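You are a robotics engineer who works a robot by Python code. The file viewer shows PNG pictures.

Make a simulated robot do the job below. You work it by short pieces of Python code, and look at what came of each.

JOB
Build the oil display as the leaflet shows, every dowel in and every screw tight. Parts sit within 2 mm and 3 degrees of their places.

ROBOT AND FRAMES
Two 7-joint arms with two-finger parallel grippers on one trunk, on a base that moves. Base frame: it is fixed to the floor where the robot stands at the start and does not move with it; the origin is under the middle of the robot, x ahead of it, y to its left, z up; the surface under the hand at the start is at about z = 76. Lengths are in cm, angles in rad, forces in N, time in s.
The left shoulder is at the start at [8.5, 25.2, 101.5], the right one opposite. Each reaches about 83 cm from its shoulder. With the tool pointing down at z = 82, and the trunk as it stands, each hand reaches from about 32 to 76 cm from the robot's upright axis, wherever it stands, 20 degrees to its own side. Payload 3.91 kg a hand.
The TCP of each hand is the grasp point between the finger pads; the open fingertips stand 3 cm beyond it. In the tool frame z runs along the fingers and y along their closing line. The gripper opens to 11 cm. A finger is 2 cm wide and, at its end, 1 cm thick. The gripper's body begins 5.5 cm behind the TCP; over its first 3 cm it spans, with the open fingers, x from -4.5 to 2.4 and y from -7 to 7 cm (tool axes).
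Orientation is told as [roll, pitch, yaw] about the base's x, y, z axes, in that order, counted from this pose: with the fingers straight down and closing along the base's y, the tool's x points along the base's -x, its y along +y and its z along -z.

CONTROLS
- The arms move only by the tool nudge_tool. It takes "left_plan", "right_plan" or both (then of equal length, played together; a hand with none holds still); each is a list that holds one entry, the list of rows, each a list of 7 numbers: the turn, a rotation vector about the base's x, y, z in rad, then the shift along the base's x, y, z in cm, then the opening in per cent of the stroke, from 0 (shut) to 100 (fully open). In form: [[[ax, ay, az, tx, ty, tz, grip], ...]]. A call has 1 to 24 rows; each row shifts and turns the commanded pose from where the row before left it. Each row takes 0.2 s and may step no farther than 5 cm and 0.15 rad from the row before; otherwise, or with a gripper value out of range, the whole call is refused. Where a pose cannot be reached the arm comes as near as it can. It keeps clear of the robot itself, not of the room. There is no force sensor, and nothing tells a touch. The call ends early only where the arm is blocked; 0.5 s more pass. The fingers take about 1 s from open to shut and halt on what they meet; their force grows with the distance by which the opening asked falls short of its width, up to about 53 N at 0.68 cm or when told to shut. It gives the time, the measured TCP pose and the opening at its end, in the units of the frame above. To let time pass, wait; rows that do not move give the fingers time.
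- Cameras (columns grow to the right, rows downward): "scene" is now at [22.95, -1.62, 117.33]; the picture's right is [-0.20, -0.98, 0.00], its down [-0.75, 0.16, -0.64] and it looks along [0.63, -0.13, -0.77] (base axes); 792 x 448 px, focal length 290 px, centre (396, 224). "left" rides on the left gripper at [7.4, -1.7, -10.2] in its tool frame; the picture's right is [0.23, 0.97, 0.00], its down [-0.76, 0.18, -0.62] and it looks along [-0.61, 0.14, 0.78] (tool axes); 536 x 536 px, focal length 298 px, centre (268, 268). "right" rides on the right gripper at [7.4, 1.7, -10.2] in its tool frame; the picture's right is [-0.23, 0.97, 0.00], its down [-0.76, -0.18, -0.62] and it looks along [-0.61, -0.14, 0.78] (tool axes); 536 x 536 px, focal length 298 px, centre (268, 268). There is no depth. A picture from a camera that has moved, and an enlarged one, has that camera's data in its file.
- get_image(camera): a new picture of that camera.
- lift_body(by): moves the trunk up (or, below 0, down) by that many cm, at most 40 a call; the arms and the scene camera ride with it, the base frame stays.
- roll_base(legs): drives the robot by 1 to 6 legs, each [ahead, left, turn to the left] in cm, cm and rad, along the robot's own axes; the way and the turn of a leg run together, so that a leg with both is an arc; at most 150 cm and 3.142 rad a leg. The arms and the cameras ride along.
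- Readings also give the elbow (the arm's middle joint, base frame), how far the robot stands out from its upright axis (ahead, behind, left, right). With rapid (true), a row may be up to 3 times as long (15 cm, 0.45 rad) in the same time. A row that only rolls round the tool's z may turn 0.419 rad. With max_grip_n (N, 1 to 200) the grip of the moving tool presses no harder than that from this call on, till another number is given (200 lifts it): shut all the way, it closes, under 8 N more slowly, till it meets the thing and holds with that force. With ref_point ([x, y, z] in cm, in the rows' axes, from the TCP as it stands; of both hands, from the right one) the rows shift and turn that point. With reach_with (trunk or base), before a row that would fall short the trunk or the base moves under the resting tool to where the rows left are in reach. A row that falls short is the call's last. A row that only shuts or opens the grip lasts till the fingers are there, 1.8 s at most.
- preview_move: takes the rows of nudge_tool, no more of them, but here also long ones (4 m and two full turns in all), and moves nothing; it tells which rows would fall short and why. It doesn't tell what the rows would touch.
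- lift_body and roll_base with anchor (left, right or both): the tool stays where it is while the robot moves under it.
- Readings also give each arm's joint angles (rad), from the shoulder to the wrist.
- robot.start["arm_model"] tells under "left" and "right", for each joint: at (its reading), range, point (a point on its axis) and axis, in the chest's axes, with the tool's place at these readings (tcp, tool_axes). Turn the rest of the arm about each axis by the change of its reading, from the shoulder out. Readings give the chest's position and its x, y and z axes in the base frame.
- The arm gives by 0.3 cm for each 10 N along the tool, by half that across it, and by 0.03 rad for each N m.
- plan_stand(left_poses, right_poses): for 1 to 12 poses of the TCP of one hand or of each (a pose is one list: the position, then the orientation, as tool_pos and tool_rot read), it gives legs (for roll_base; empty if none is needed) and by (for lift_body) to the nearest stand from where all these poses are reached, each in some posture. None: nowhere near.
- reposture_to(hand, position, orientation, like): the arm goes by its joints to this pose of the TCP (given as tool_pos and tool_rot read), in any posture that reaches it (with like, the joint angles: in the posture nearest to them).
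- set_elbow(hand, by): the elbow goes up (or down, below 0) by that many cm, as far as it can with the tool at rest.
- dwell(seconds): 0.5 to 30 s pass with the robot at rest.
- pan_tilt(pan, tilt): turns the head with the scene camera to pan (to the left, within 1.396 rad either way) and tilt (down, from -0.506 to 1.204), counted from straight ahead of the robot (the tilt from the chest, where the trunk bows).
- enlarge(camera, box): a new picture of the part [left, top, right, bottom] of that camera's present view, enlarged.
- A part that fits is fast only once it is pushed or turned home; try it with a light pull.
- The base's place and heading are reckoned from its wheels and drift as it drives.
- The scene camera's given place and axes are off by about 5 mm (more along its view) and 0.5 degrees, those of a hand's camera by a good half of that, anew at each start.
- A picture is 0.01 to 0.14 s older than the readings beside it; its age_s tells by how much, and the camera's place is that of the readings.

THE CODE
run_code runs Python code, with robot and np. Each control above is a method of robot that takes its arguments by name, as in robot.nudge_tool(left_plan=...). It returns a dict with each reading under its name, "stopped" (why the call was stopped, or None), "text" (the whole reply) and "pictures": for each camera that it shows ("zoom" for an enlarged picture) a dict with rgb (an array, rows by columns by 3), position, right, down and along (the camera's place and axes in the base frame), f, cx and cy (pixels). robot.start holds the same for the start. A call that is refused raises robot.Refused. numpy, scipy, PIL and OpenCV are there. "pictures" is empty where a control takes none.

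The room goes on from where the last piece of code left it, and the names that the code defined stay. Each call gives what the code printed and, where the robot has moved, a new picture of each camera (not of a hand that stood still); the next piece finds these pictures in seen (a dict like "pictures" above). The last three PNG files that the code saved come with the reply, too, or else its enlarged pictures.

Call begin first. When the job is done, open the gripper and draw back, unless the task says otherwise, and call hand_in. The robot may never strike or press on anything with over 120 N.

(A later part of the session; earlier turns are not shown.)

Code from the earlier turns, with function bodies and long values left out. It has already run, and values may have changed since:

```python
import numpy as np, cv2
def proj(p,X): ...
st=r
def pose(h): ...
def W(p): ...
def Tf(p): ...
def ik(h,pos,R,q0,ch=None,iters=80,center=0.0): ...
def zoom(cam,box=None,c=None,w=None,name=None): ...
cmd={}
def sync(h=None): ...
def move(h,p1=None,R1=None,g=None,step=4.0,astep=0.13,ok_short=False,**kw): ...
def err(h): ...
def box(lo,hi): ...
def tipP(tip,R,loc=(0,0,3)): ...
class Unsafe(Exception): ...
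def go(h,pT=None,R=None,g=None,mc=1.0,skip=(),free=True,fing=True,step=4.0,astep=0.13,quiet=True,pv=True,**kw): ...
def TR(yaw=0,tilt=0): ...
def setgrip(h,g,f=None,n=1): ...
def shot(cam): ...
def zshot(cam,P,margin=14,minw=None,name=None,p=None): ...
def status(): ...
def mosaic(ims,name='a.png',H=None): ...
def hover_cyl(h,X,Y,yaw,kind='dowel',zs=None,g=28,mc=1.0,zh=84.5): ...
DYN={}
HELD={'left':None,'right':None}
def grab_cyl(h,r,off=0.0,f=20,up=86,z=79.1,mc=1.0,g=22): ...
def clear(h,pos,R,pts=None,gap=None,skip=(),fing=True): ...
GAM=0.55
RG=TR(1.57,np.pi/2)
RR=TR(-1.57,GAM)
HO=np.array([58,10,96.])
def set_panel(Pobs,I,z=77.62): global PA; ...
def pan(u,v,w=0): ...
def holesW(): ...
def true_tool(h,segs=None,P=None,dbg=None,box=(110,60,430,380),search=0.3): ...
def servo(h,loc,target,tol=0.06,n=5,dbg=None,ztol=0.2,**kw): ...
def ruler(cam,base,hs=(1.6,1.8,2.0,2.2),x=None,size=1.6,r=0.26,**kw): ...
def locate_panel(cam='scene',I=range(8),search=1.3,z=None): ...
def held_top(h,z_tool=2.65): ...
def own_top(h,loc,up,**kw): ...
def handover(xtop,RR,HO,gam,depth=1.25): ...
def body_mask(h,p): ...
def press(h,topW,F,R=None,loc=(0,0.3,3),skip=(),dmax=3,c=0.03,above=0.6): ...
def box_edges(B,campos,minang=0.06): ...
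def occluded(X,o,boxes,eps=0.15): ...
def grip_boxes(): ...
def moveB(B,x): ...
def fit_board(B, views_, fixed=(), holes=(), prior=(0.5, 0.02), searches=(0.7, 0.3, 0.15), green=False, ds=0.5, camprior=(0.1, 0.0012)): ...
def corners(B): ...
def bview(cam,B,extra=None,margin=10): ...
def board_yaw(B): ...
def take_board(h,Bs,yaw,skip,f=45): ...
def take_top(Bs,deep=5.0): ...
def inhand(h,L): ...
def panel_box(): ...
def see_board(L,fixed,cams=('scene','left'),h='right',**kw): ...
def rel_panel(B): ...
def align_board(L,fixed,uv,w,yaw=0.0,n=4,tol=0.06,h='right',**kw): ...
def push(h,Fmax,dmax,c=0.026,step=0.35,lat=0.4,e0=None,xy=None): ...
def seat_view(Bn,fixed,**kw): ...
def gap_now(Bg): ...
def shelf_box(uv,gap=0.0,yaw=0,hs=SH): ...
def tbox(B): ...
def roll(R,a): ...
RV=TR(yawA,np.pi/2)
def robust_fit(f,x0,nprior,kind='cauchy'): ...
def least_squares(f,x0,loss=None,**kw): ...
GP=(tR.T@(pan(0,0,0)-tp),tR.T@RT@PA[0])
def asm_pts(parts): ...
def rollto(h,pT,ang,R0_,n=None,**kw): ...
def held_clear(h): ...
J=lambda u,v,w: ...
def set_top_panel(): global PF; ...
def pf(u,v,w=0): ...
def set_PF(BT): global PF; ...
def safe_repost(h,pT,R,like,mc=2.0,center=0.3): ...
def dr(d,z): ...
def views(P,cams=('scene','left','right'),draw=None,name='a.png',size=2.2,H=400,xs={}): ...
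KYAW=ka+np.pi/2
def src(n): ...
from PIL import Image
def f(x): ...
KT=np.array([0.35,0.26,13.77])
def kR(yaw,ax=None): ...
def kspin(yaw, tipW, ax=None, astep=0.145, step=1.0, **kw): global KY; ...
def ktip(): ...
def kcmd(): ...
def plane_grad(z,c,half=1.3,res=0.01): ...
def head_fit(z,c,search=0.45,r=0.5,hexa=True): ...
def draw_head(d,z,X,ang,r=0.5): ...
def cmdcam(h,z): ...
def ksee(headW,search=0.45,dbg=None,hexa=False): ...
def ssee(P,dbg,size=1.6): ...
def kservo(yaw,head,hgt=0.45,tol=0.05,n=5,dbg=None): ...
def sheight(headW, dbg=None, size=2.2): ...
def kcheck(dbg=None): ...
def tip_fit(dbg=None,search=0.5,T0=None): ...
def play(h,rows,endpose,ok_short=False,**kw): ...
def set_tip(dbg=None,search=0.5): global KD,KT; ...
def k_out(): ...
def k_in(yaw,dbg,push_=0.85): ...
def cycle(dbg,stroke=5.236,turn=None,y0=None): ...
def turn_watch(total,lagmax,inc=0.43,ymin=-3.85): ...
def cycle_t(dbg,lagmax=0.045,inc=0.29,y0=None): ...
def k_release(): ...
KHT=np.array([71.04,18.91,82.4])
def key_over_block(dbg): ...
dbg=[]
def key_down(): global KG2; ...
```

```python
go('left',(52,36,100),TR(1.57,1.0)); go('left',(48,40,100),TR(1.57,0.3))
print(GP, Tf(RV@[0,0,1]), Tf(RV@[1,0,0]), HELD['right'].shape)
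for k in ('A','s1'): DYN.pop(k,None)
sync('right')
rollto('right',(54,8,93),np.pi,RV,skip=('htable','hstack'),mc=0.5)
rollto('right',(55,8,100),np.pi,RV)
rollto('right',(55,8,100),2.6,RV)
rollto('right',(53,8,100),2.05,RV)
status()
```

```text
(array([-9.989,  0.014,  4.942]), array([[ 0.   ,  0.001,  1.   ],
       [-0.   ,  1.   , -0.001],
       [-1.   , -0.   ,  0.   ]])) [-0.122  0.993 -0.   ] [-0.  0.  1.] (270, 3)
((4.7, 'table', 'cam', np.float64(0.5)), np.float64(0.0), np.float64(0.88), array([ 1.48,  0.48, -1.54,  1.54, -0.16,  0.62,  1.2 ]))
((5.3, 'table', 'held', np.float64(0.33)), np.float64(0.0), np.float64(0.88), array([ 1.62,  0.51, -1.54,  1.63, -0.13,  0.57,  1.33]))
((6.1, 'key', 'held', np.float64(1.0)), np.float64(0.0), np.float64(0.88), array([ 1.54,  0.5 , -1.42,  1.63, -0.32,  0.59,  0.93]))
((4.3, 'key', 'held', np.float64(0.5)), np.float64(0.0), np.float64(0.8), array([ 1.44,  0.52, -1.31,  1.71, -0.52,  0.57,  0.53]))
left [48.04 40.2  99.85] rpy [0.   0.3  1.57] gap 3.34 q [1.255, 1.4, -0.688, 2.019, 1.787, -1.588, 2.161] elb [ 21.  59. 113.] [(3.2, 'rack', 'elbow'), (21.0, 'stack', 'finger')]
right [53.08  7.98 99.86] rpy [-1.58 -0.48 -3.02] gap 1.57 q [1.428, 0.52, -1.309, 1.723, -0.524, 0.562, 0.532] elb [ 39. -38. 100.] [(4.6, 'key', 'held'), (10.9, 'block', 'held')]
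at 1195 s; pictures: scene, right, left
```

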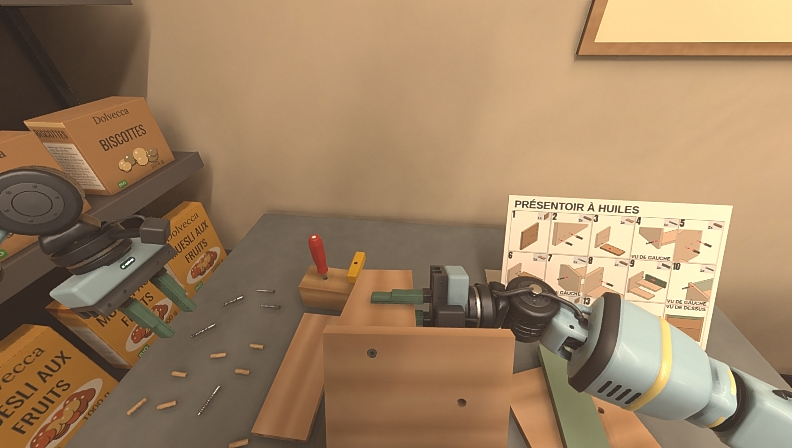

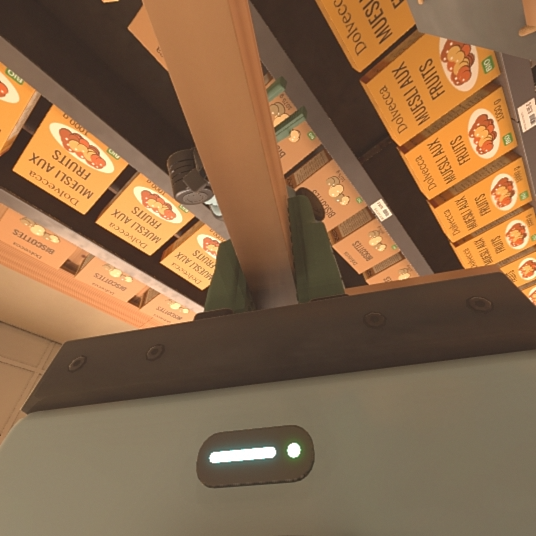

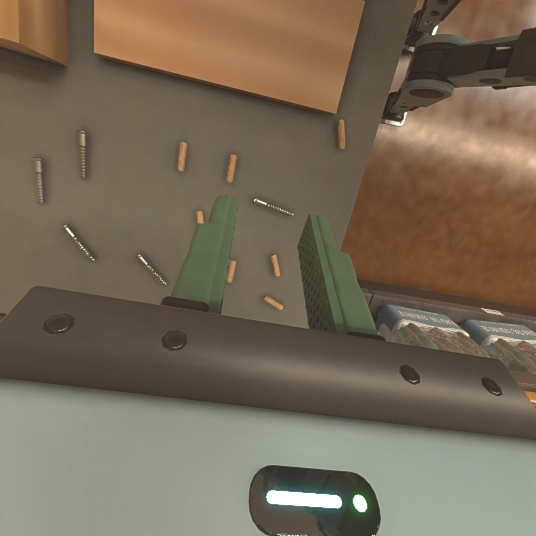

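```python
rollto('right',(50,8,100),1.3,RV)
rollto('right',(48,9,100),0.6,RV)
pT=Tf(pan(4.94,0,9.6)); print(pT)
rollto('right',(pT[0],pT[1],96),0,RV)
rollto('right',(pT[0],pT[1],89),0,RV,mc=0.5,skip=('htable',))
status()
z=zshot('scene',holesW(),margin=40,name='a.png')
```

```text
((5.8, 'key', 'held', np.float64(0.2)), np.float64(0.0), np.float64(0.68), array([ 1.3 ,  0.52, -1.19,  1.83, -0.79,  0.56, -0.02]))
((5.2, 'table', 'held', np.float64(0.6)), np.float64(0.0), np.float64(0.62), array([ 1.2 ,  0.49, -1.1 ,  1.89, -1.  ,  0.57, -0.56]))
[47.25  10.063 87.32 ]
((5.9, 'stack', 'held', np.float64(0.4)), np.float64(0.0), np.float64(0.68), array([ 1.04,  0.41, -1.01,  1.83, -1.13,  0.67, -1.19]))
((2.4, 'stack', 'held', np.float64(1.0)), np.float64(0.0), np.float64(0.76), array([ 0.91,  0.36, -0.97,  1.67, -1.07,  0.75, -1.43]))
left [48.05 40.2  99.85] rpy [0.   0.3  1.57] gap 3.34 q [1.253, 1.4, -0.689, 2.019, 1.785, -1.587, 2.159] elb [ 21.  59. 113.] [(3.2, 'rack', 'elbow'), (21.1, 'stack', 'finger')]
right [47.29 10.06 88.94] rpy [-1.21  1.57 -2.65] gap 1.57 q [0.913, 0.353, -0.974, 1.669, -1.075, 0.763, -1.429] elb [ 30. -33.  89.] [(1.3, 'table', 'held'), (2.4, 'stack', 'held')]
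at 1204 s; pictures: scene, right, a.png
```

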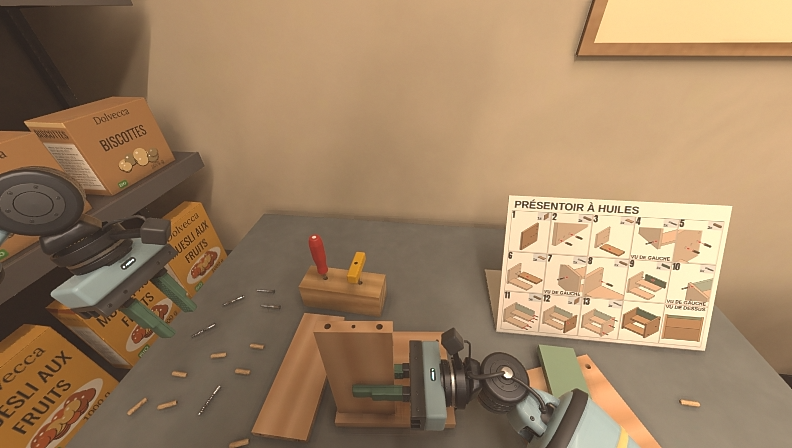

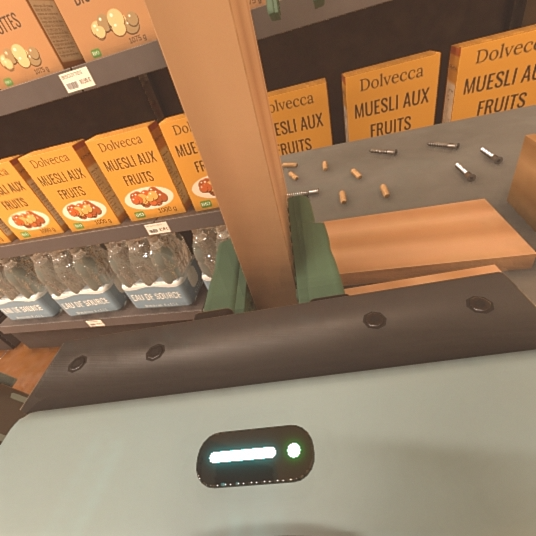

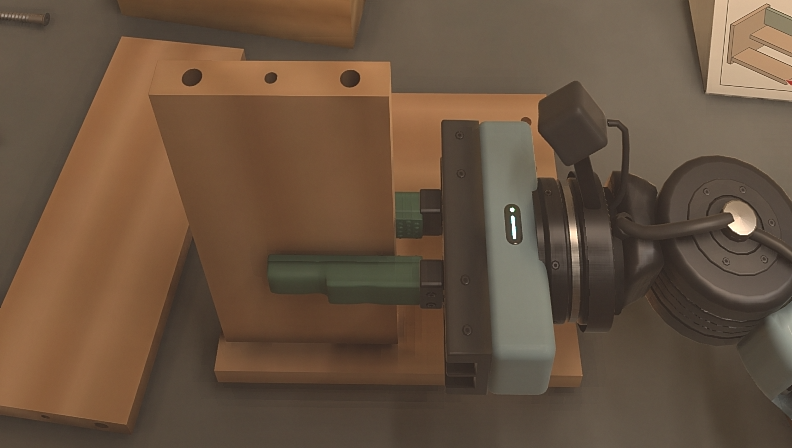

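```python
for z in (87.8,87.4,87.1):
    move('right',W((pT[0],pT[1],z)),step=0.4); print(z,err('right'))
    if err('right')[0][2]>0.25: break
setgrip('right',50); HELD['right']=None
back=Tf(RV@[0,0,-1])
move('right',cmd['right'][0]+RV@[0,0,-9]+[0,0,1],step=2)
DYN['A']=(Tf(pan(8,6.3,-0.8)),PA[0],np.array([10,8.5,0.8])); DYN['s1']=tbox(shelf_box((3.2,0)))
go('right',(50,-10,100),TR(-1.45,1.1)); go('right',(52,-18,102),TR(-1.57,0.55))
status()
zz=locate_panel(I=range(3,8)); DYN['s1']=tbox(shelf_box((3.2,0)))
d=zz['rgb'].copy()
for X in holesW(): cv2.circle(d,tuple(int(k) for k in proj(zz,X)),2,(0,255,0),-1)
for u in (0,3.2,6.4): cv2.circle(d,tuple(int(k) for k in proj(zz,pan(u,0,24))),2,(0,255,0),-1)
Image.fromarray(d).save('a.png')
```

```text
87.8 (array([-0.03,  0.  , -0.07]), array([-0.004,  0.006,  0.008]))
87.4 (array([ 0.03, -0.  , -0.08]), array([-0.001,  0.003,  0.009]))
87.1 (array([0.01, 0.01, 0.09]), array([-0.001, -0.002,  0.007]))
left [48.01 40.2  99.85] rpy [0.   0.31 1.57] gap 3.34 q [1.251, 1.4, -0.689, 2.018, 1.785, -1.587, 2.159] elb [ 21.  59. 113.] [(3.2, 'rack', 'elbow'), (19.9, 's1', 'cam')]
right [ 51.94 -18.13 101.84] rpy [-0.01  0.55 -1.58] gap 5.46 q [1.569, 1.0, -0.979, 2.032, -1.361, 1.422, -0.597] elb [ 33. -50. 109.] [(17.0, 'gusset', 'finger'), (19.8, 'rail', 'finger')]
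holes [3, 4, 5, 6, 7]
panel -1.4409 [46.47 14.93 77.72] 0.004
at 1212 s; pictures: scene, right, a.png
```

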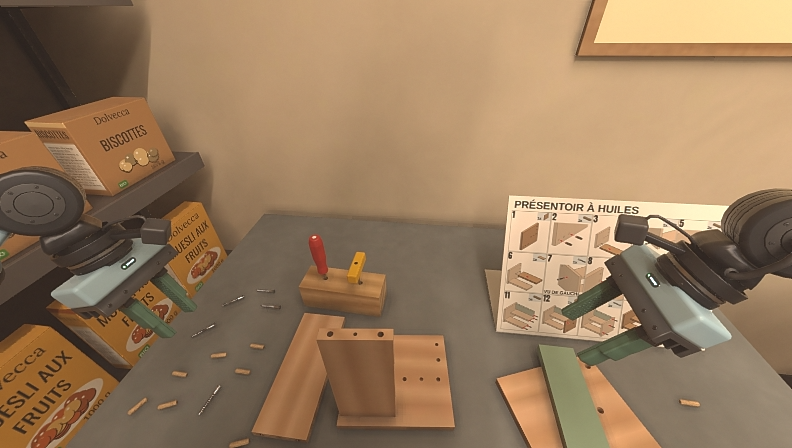

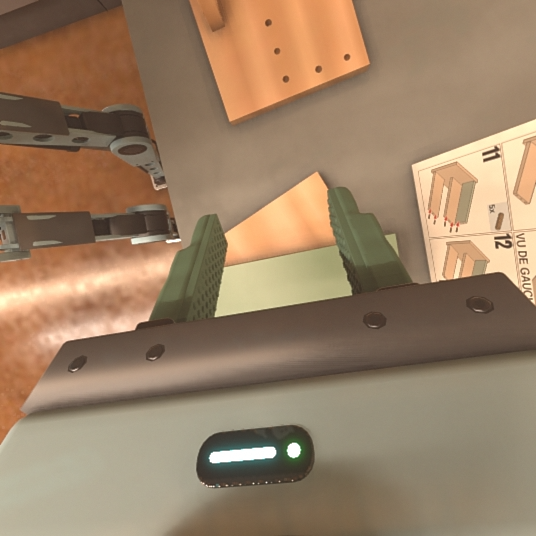

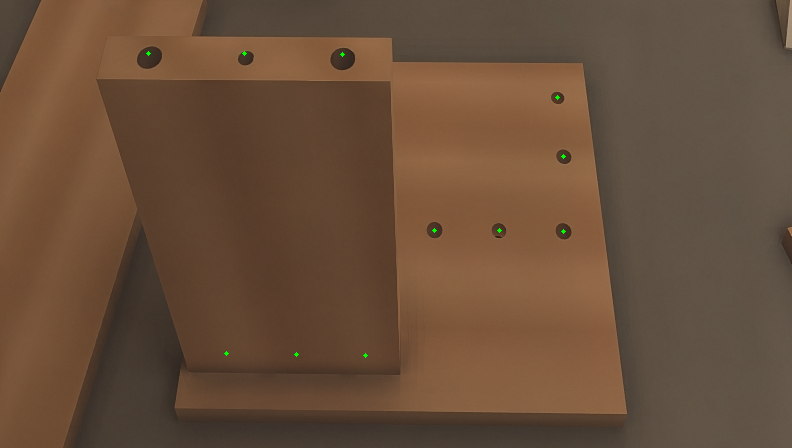

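```python
print(HO,GAM,np.round(Tf(RR@[0,0,1]),2))
r,d=hover_cyl('left',51.6,38,1.57,zs=95)
grab_cyl('left',r,off=1.1,z=79.15)
mosaic([d,held_top('left')],'a.png',400); status()
```

```text
[58. 10. 96.] 0.55 [-0.    0.52 -0.85]
{'c': array([50.89, 38.54, 76.4 ]), 'ang': np.float64(1.58), 'L': np.float64(3.18), 'w': np.float64(0.78), 'yaw': np.float64(1.58)}
gap 0.63 0.63
left [51.03 39.47 86.05] rpy [-0.   -0.    1.58] gap 0.63 q [1.168, 1.171, -0.915, 1.951, 1.253, -1.56, 2.264] elb [ 25.  57. 106.] [(6.0, 'rack', 'elbow'), (9.5, 'stack', 'finger')]
right [ 52.02 -18.11 101.87] rpy [-0.01  0.55 -1.57] gap 5.46 q [1.569, 1.0, -0.979, 2.033, -1.36, 1.422, -0.597] elb [ 33. -50. 109.] [(16.9, 'gusset', 'finger'), (19.8, 'rail', 'finger')]
at 1218 s; pictures: scene, left, a.png
```

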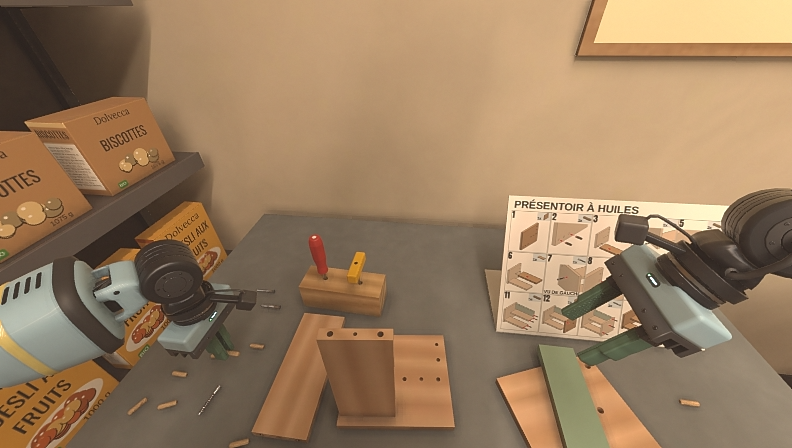

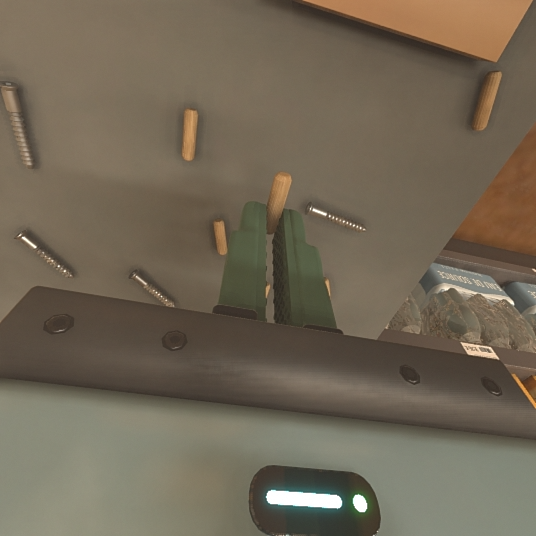

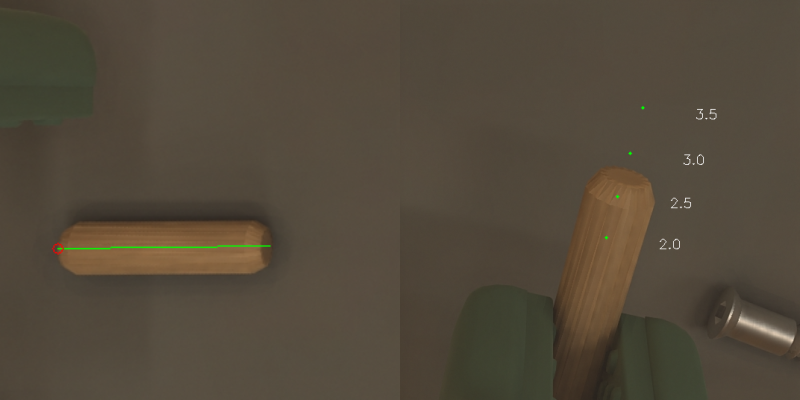

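```python
HO=np.array([59.,9,99])
def present():
    go('left',(56,36,100),TR(1.57,0.5)); go('left',(59,26,101),TR(1.57,0.9)); go('left',Tf(tipP(W(HO),RG,(2.6,0,2.65))),RG)
present(); status()
lbot,ims=handover(2.72,RR,HO,GAM); print(lbot); mosaic(ims,'a.png',400)
```

```text
left [59.21 11.72 96.31] rpy [-2.29  1.57 -0.72] gap 0.63 q [0.96, 0.534, -0.534, 1.562, 2.18, -1.121, 1.799] elb [31. 43. 92.] [(3.4, 'key', 'body'), (6.2, 'red', 'wrist')]
right [ 52.02 -18.08 101.89] rpy [-0.01  0.55 -1.57] gap 5.46 q [1.571, 1.0, -0.979, 2.033, -1.36, 1.424, -0.597] elb [ 33. -50. 109.] [(16.9, 'gusset', 'finger'), (19.8, 'rail', 'finger')]
top shift [ 0.02 -0.03  0.  ]
ltop [ 0.07 -0.02  1.87] gap 0.61
[-1.501  0.008  4.428]
at 1229 s; pictures: scene, right, left, a.png
```

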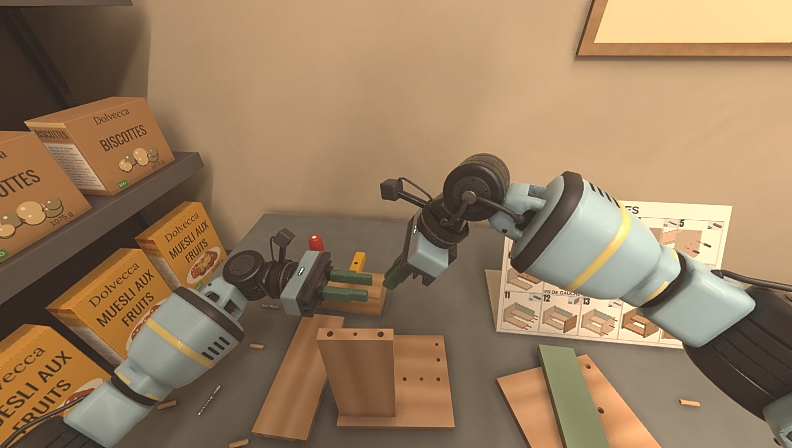

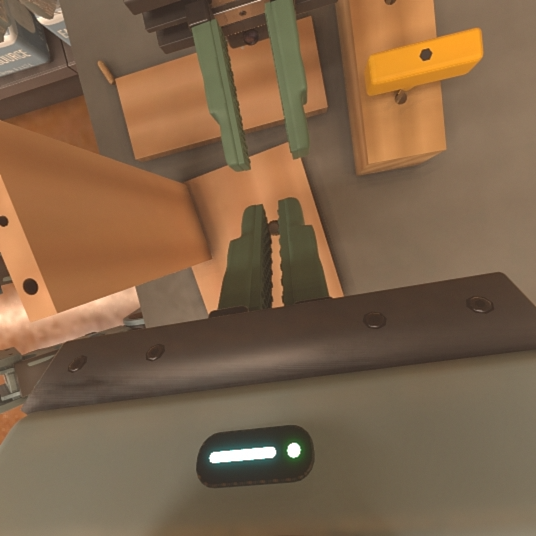

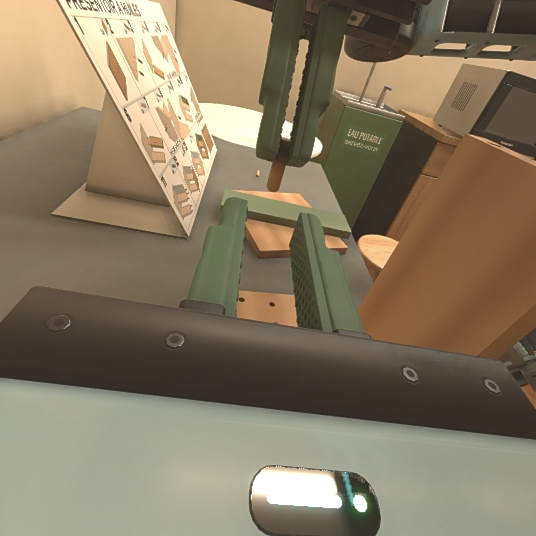

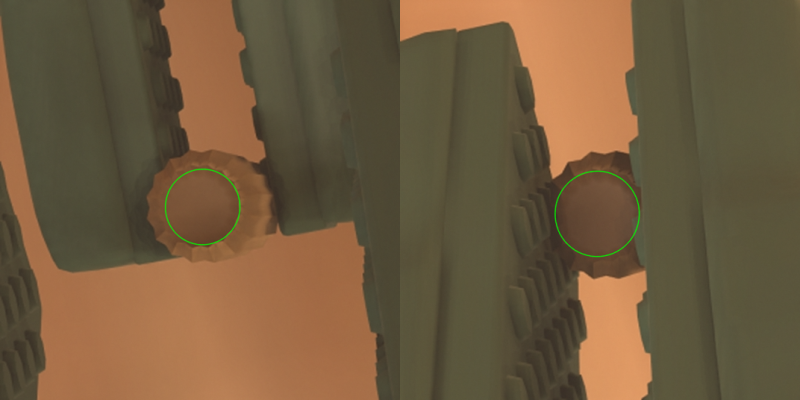

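```python
go('left',(58,28,101),TR(1.57,0.9)); go('left',(56,37,98),TR(1.57,0.2))
hole=holesW()[3]
go('right',(57,0,96),RR); go('right',Tf(tipP(hole+[0,0,6],RR,lbot)),quiet=False); go('right',Tf(tipP(hole+[0,0,1.0],RR,lbot)),quiet=False,mc=0.5)
dbg=[]; t=true_tool('right',P=holesW()[3:],dbg=dbg); print(Tf(hole+[0,0,1]-(t[0]+t[1]@lbot)),t[2:]); mosaic(dbg,'a.png',536); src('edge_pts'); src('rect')
```

```text
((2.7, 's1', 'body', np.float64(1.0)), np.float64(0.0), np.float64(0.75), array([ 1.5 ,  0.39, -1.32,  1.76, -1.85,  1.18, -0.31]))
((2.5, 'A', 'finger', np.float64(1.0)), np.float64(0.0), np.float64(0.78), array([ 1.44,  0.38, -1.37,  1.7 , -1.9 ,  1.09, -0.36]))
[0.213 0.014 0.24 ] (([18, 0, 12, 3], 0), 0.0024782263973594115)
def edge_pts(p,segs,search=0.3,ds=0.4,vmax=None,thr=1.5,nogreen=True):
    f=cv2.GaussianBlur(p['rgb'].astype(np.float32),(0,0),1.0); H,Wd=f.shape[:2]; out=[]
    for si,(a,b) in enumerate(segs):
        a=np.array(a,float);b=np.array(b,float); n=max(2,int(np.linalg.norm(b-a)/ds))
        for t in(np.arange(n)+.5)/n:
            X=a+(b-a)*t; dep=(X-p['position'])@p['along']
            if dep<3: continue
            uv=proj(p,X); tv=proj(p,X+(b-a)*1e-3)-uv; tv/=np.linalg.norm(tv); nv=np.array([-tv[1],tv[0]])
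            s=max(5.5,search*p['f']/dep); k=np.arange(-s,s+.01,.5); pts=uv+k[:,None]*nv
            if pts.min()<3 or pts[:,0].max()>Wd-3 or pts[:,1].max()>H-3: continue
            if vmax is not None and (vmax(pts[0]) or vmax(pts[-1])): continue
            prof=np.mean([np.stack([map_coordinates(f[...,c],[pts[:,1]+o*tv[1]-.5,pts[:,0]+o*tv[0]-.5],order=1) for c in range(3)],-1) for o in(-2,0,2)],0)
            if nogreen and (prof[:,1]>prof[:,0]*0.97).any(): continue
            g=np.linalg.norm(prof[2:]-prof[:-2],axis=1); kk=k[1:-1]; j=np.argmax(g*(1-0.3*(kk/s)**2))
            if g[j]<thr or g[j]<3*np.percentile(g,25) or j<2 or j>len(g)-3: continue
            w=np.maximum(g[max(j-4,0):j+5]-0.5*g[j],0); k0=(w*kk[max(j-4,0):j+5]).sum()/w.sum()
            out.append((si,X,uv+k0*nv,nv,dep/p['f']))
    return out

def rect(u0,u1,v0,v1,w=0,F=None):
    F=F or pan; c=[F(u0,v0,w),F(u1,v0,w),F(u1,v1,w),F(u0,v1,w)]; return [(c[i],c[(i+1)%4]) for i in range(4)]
at 1235 s; pictures: scene, right, left, a.png
```

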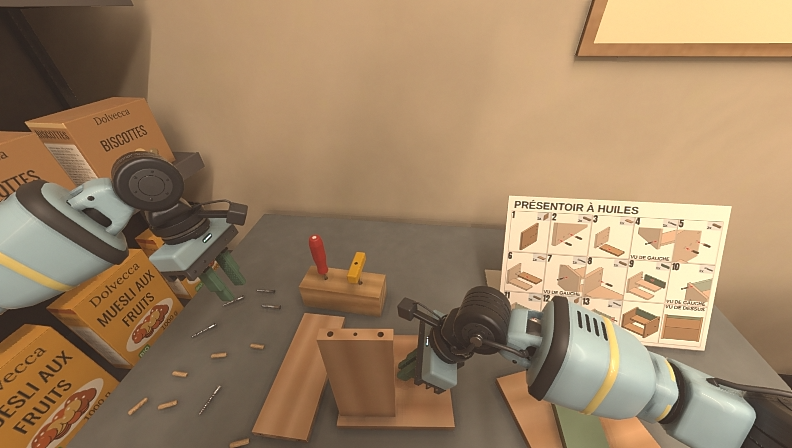

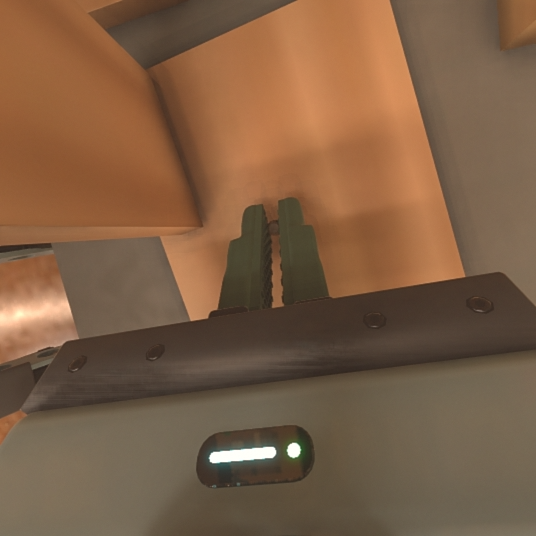

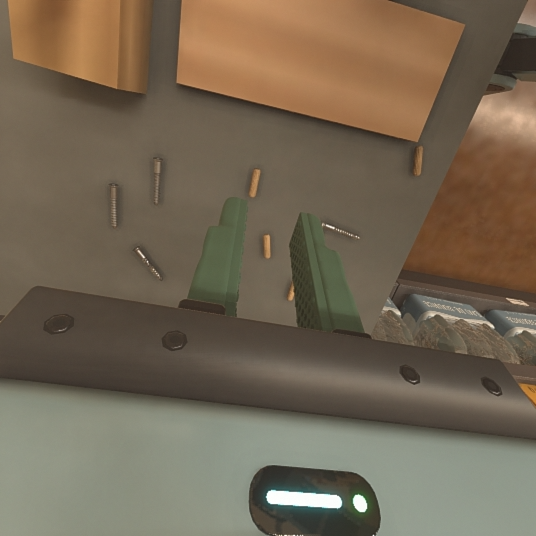

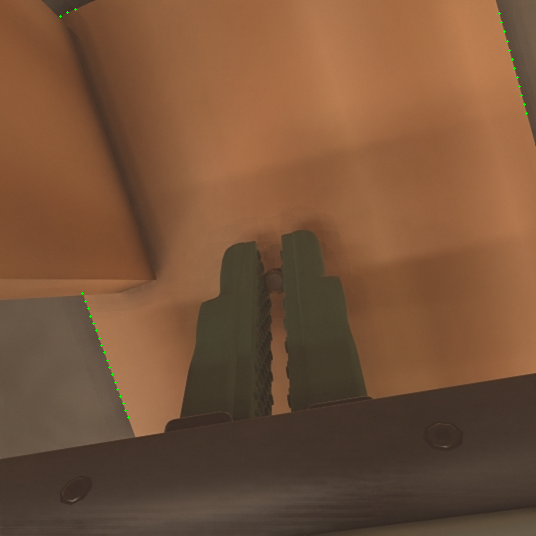

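```python
dbg=[]
ok=servo('right',lbot,hole+[0,0,.5],dbg=dbg,box=(110,0,480,370),P=holesW()[3:]); print(ok)
d2=[]; ssee(hole+[0,0,0.6],d2,1.6)
pe=push('right',45,1.85); ssee(hole+[0,0,0.6],d2,1.6)
mosaic([dbg[-1]]+d2,'a.png',448)
```

```text
servo [ 0.209  0.009 -0.26 ] ([18, 0, 51, 30], 0) 0.002
 servo [-0.054 -0.013 -0.157] ([18, 0, 51, 30], 0) 0.002
True
push (N,d,dx,dy) [(0, -0.01, -0.0, -0.02), (-2, 0.43, 0.06, 0.1), (-5, 0.85, 0.07, 0.05), (5, 0.92, 0.03, 0.0), (9, 1.15, -0.11, 0.1), (13, 1.39, -0.06, 0.1), (21, 1.55, 0.09, 0.12), (37, 1.49, -0.02, 0.02), (34, 1.79, 0.0, -0.03), (37, 1.82, 0.0, -0.03), (40, 1.83, 0.0, -0.03)]
at 1241 s; pictures: scene, right, a.png
```

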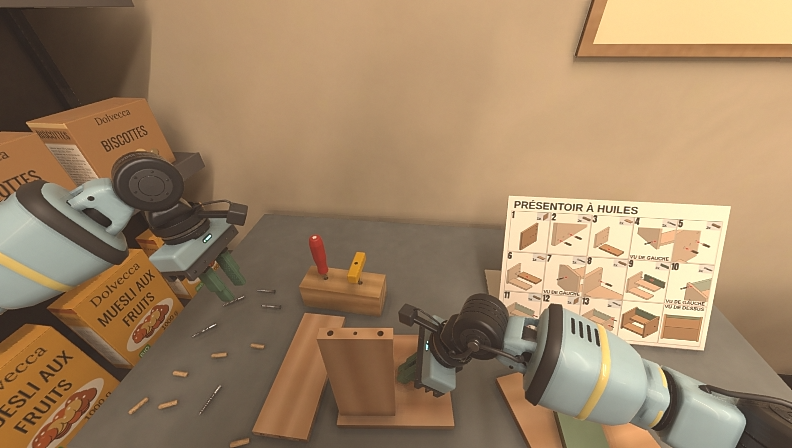

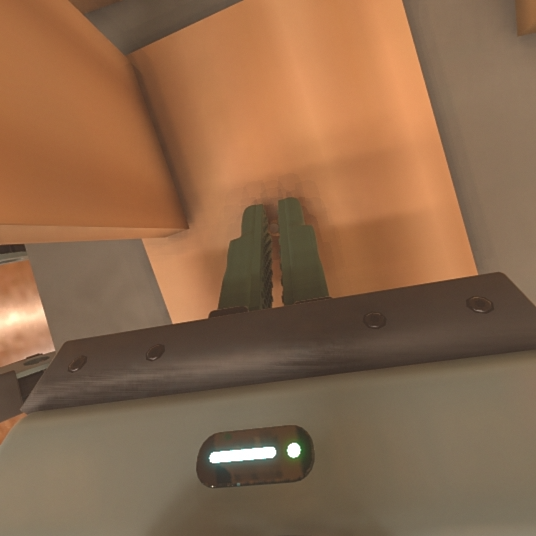

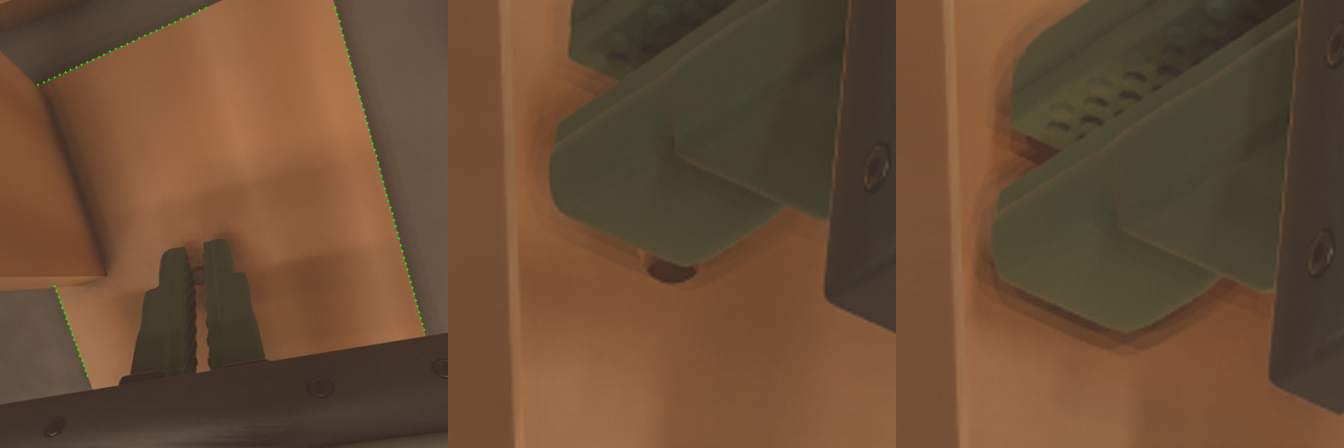

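```python
def finish_dowel(hole,pe,R,skip=('fA',),F=50,loc=(0,0.3,3)):
    move('right',pe,step=0.5); setgrip('right',20); move('right',cmd['right'][0]+[0,0,3.5],step=1.5); sync('right'); setgrip('right',0,f=200)
    press('right',hole+[0,0,1.95],F,R=R,loc=loc,skip=skip)
RP=TR(-1.57,0.3)
for tl in (0.2,0.3,0.4,0.55):
    R=TR(-1.44,tl); p=tipP(hole+[0,0,1.9],R,(0,0.3,3)); q,e,m,pts=ik('right',p,R,st['right_joint angles']); print(tl,clear('right',p,R,pts,gap=0)[:3],round(m,2))
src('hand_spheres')
```

```text
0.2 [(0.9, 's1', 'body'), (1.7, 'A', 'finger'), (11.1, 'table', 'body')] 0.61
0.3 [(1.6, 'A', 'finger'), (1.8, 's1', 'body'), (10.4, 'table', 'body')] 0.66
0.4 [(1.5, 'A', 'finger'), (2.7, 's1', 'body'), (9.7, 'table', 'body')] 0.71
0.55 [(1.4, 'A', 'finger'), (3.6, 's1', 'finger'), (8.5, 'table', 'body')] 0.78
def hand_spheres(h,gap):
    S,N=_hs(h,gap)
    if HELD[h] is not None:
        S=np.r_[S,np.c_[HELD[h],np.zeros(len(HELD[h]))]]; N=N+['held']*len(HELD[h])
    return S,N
at 1241 s; pictures: none, as the robot has not moved
```

```python
RP=TR(-1.44,0.3)
finish_dowel(hole,pe,RP)
go('right',(54,-3,90),RR); go('right',(54,-12,98),RR,g=20)
zz=locate_panel(I=range(4,8)); hole=holesW()[3]
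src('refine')
d=ruler('scene',hole,x=np.zeros(6)); mosaic([d],'a.png',448)
```

```text
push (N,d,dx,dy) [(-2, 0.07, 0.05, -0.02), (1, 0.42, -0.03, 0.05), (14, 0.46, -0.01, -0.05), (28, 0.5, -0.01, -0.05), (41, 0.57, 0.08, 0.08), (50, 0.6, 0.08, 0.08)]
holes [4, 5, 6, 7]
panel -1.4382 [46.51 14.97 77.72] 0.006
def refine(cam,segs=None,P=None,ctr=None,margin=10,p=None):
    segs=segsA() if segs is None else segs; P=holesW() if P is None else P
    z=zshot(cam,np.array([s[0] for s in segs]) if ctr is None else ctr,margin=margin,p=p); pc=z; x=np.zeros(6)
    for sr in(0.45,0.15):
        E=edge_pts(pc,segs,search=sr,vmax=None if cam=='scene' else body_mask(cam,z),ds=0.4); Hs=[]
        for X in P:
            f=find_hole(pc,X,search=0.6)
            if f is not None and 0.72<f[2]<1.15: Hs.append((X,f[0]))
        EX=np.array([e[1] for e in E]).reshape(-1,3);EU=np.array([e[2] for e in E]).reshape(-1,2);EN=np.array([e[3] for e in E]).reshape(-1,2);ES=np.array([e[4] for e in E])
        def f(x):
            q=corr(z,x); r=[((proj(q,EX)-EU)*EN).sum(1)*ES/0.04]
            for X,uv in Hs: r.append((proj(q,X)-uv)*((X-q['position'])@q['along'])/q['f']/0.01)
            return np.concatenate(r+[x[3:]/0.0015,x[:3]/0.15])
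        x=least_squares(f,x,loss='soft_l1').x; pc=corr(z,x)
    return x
at 1254 s; pictures: scene, right, a.png
```

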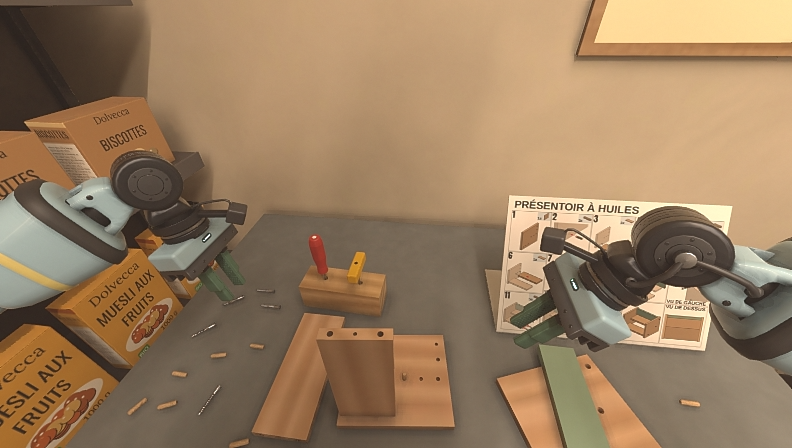

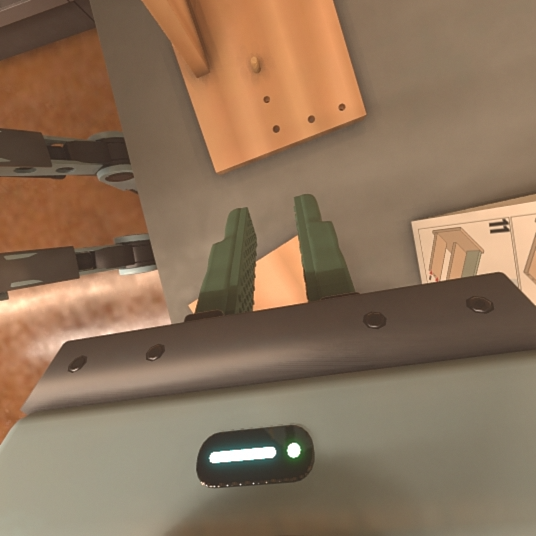

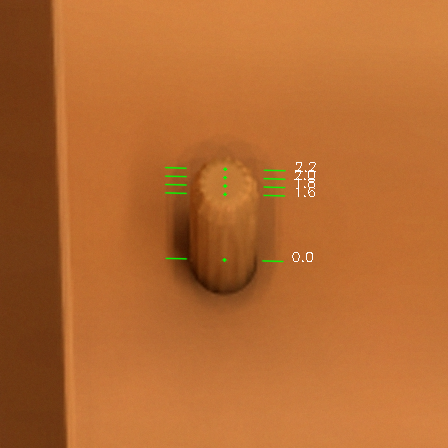

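```python
DYN['d3']=box(Tf(holesW()[3])-[.4,.4,0],Tf(holesW()[3])+[.4,.4,1.9])
r,d=hover_cyl('left',56.4,38.8,1.57,zs=95)
grab_cyl('left',r,off=1.1,z=79.15)
mosaic([d,held_top('left')],'a.png',400)
present()
```

```text
{'c': array([56.39, 38.66, 76.4 ]), 'ang': np.float64(1.58), 'L': np.float64(3.22), 'w': np.float64(0.79), 'yaw': np.float64(1.58)}
gap 0.63 0.63
at 1265 s; pictures: scene, left, a.png
```

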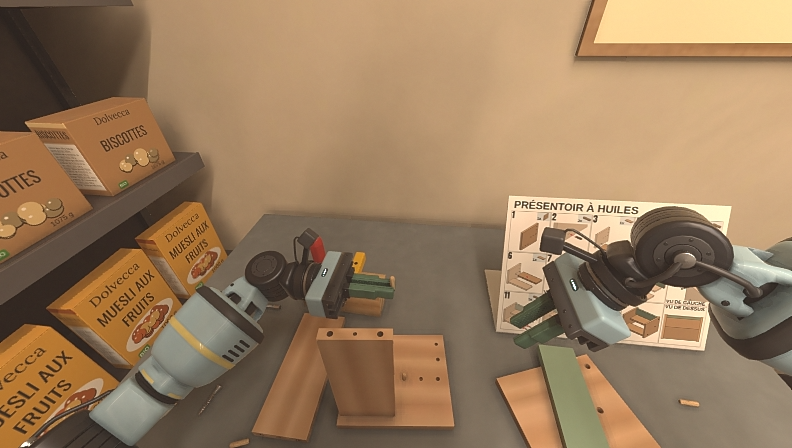

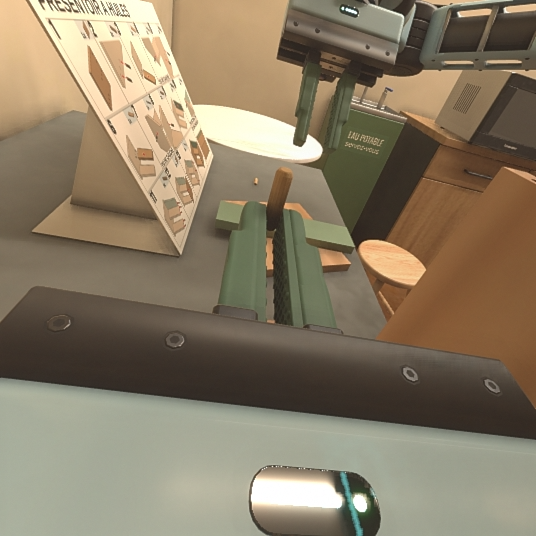

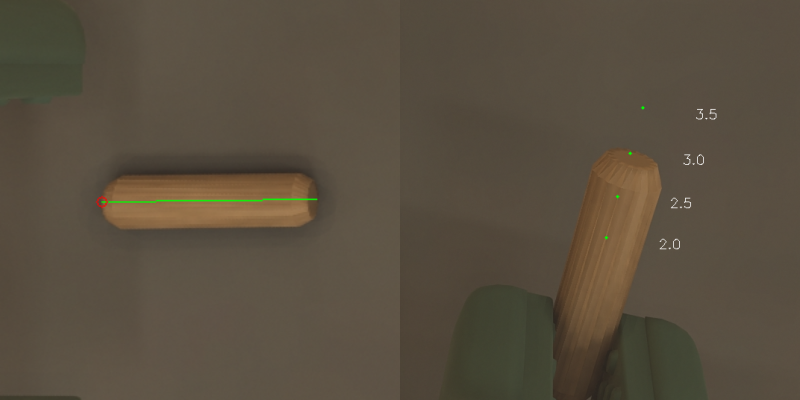

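```python
lbot,ims=handover(2.92,RR,HO,GAM); print(lbot)
go('left',(58,28,101),TR(1.57,0.9)); go('left',(56,37,98),TR(1.57,0.2))
hole=holesW()[5]
go('right',(57,-3,96),RR); go('right',Tf(tipP(hole+[0,0,6],RR,lbot))); go('right',Tf(tipP(hole+[0,0,0.8],RR,lbot)),quiet=False,mc=0.5)
dbg=[]
ok=servo('right',lbot,hole+[0,0,.5],dbg=dbg,box=(60,0,480,420),P=holesW()[4:]); print(ok)
ssee(hole+[0,0,0.6],dbg,1.6); mosaic(ims+dbg[-2:],'a.png',400)
```

```text
top shift [ 0.2  -0.13  0.  ]
ltop [ 0.2  -0.01  1.99] gap 0.6
[-1.369  0.004  4.551]
((2.3, 'A', 'finger', np.float64(1.0)), np.float64(0.0), np.float64(0.76), array([ 1.44,  0.55, -1.35,  1.75, -1.8 ,  1.07, -0.49]))
 servo [ 0.173 -0.082 -0.432] ([42, 32, 38, 0], 3) 0.01
 servo [-0.042  0.009 -0.026] ([41, 33, 37, 0], 3) 0.008
True
at 1278 s; pictures: scene, right, left, a.png
```

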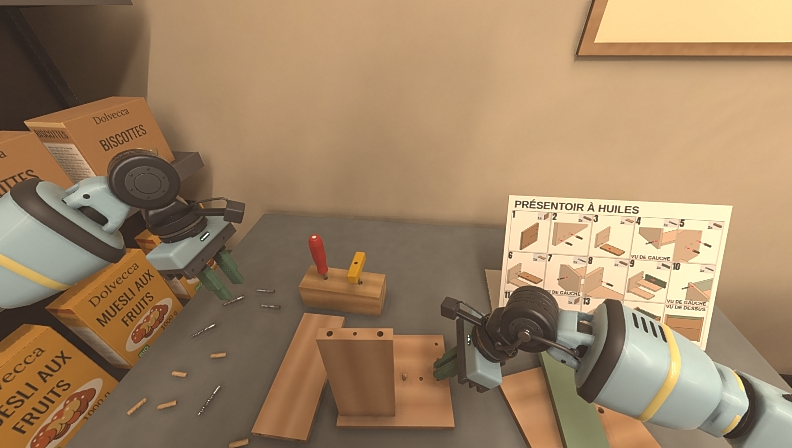

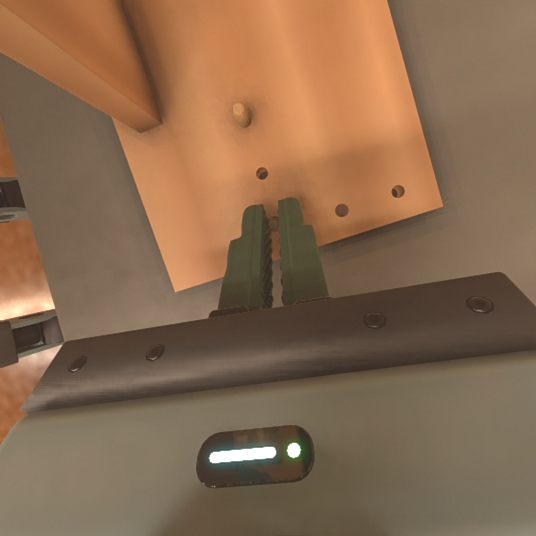

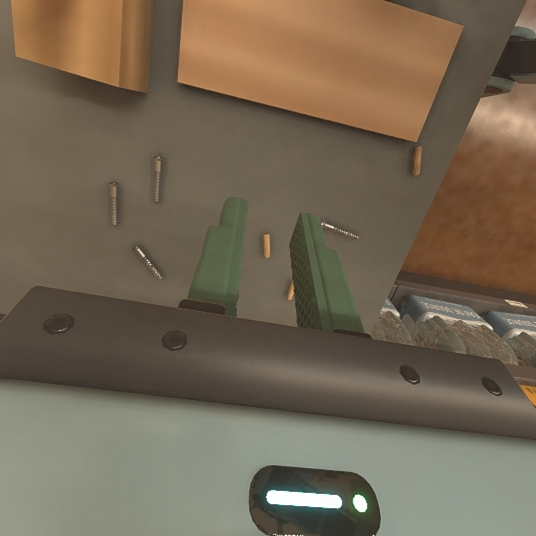

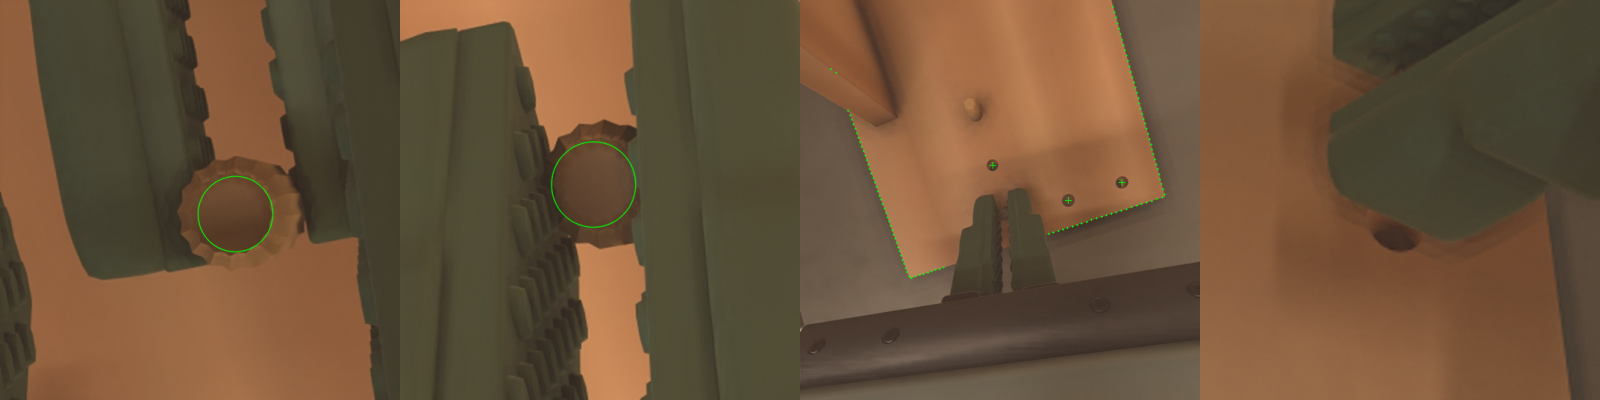

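```python
pe=push('right',45,1.75)
finish_dowel(hole,pe,TR(-1.44,0.1))
go('right',(54,-5,90),RR); go('right',(54,-14,98),RR,g=20)
zz=locate_panel(I=[4,6,7]); DYN['s1']=tbox(shelf_box((3.2,0)))
mosaic([ruler('scene',holesW()[k],x=np.zeros(6)) for k in(3,5)],'a.png',448)
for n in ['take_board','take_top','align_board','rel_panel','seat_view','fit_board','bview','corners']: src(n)
```

```text
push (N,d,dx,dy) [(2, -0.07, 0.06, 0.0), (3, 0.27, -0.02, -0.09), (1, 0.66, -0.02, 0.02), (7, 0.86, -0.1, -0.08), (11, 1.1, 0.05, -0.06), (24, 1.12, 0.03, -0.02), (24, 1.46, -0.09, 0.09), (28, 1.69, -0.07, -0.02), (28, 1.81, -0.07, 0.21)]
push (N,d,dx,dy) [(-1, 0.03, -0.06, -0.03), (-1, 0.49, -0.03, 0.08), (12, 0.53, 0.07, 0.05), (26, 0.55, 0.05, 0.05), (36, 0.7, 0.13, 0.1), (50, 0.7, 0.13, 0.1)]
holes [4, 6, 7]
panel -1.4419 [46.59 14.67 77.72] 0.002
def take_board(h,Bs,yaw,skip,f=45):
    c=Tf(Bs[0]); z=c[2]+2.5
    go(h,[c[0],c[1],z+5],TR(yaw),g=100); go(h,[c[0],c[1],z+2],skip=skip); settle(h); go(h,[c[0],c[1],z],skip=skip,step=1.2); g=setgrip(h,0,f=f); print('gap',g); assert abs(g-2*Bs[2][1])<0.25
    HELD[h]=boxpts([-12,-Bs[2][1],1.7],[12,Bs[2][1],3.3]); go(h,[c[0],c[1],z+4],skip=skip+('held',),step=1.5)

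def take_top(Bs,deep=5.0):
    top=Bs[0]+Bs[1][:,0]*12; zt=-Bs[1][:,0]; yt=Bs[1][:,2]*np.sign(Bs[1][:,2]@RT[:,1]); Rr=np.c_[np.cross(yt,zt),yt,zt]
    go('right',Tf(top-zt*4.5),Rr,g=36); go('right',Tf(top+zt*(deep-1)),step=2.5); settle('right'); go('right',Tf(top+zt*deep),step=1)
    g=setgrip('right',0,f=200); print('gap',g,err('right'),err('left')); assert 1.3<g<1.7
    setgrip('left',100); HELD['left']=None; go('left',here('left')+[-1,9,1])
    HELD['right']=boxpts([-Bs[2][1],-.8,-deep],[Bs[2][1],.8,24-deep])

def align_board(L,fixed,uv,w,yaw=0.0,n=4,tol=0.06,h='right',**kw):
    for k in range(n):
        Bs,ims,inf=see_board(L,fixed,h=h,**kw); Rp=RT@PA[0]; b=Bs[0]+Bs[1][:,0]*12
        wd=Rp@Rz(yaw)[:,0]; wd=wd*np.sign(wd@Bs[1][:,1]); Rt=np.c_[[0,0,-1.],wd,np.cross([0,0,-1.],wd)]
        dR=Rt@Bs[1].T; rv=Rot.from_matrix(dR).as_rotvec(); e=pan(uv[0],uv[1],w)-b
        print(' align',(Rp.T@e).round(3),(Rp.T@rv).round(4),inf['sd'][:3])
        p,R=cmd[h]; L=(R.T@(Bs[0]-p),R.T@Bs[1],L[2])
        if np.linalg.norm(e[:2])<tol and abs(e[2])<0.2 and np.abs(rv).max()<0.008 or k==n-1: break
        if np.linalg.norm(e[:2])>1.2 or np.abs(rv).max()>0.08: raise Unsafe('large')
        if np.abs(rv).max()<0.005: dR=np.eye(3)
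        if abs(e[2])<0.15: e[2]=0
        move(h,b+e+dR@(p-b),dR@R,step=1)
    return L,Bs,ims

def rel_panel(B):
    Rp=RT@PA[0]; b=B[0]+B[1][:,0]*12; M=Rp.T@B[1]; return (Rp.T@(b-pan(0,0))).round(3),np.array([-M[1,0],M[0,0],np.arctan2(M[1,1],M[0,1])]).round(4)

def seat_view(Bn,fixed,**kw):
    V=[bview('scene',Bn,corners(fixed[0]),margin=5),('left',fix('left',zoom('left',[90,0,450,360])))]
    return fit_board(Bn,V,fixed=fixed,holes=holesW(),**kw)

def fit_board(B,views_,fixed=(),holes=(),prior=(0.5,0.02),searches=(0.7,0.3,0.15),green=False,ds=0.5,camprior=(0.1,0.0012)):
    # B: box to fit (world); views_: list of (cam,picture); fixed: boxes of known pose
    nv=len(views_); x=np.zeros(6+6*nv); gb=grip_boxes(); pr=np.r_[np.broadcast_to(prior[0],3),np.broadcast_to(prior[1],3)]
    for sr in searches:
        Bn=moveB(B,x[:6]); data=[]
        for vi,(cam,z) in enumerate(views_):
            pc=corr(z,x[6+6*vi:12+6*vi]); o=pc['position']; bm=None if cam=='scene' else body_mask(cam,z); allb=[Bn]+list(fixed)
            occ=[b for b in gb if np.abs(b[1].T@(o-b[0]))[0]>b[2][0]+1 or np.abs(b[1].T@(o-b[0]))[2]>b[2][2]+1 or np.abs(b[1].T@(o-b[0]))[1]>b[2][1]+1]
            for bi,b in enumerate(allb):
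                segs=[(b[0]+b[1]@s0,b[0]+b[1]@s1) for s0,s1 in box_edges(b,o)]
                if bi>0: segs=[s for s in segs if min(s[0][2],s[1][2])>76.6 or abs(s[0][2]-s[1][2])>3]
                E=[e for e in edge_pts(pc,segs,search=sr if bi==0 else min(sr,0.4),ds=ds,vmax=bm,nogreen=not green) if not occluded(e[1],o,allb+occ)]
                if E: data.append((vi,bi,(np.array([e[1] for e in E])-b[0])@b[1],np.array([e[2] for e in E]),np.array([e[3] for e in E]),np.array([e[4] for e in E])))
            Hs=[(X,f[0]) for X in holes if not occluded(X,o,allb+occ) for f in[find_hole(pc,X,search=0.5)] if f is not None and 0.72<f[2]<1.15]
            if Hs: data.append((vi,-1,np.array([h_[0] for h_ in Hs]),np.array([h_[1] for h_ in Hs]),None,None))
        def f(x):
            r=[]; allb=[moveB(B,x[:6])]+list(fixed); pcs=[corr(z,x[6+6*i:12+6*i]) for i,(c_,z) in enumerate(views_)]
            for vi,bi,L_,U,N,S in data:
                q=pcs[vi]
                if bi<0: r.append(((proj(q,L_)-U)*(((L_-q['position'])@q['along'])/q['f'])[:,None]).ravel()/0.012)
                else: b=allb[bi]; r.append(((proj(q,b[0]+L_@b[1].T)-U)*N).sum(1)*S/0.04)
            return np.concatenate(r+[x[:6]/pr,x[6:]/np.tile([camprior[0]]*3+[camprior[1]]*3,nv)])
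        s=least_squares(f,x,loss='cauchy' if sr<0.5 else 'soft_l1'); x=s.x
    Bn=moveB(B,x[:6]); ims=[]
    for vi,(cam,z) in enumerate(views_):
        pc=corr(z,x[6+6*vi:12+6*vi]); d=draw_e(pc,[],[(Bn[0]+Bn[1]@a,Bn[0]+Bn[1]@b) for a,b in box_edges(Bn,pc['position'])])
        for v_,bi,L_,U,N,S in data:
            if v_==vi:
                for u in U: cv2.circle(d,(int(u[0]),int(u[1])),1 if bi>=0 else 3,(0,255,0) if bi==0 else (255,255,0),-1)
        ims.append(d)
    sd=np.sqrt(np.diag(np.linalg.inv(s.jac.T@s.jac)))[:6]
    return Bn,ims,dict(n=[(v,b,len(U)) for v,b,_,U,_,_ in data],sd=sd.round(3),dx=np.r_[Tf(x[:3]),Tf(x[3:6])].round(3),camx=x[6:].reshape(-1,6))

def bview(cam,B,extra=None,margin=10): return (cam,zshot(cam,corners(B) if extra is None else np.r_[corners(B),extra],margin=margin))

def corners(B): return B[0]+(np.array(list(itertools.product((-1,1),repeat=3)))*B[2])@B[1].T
at 1296 s; pictures: scene, right, a.png
```

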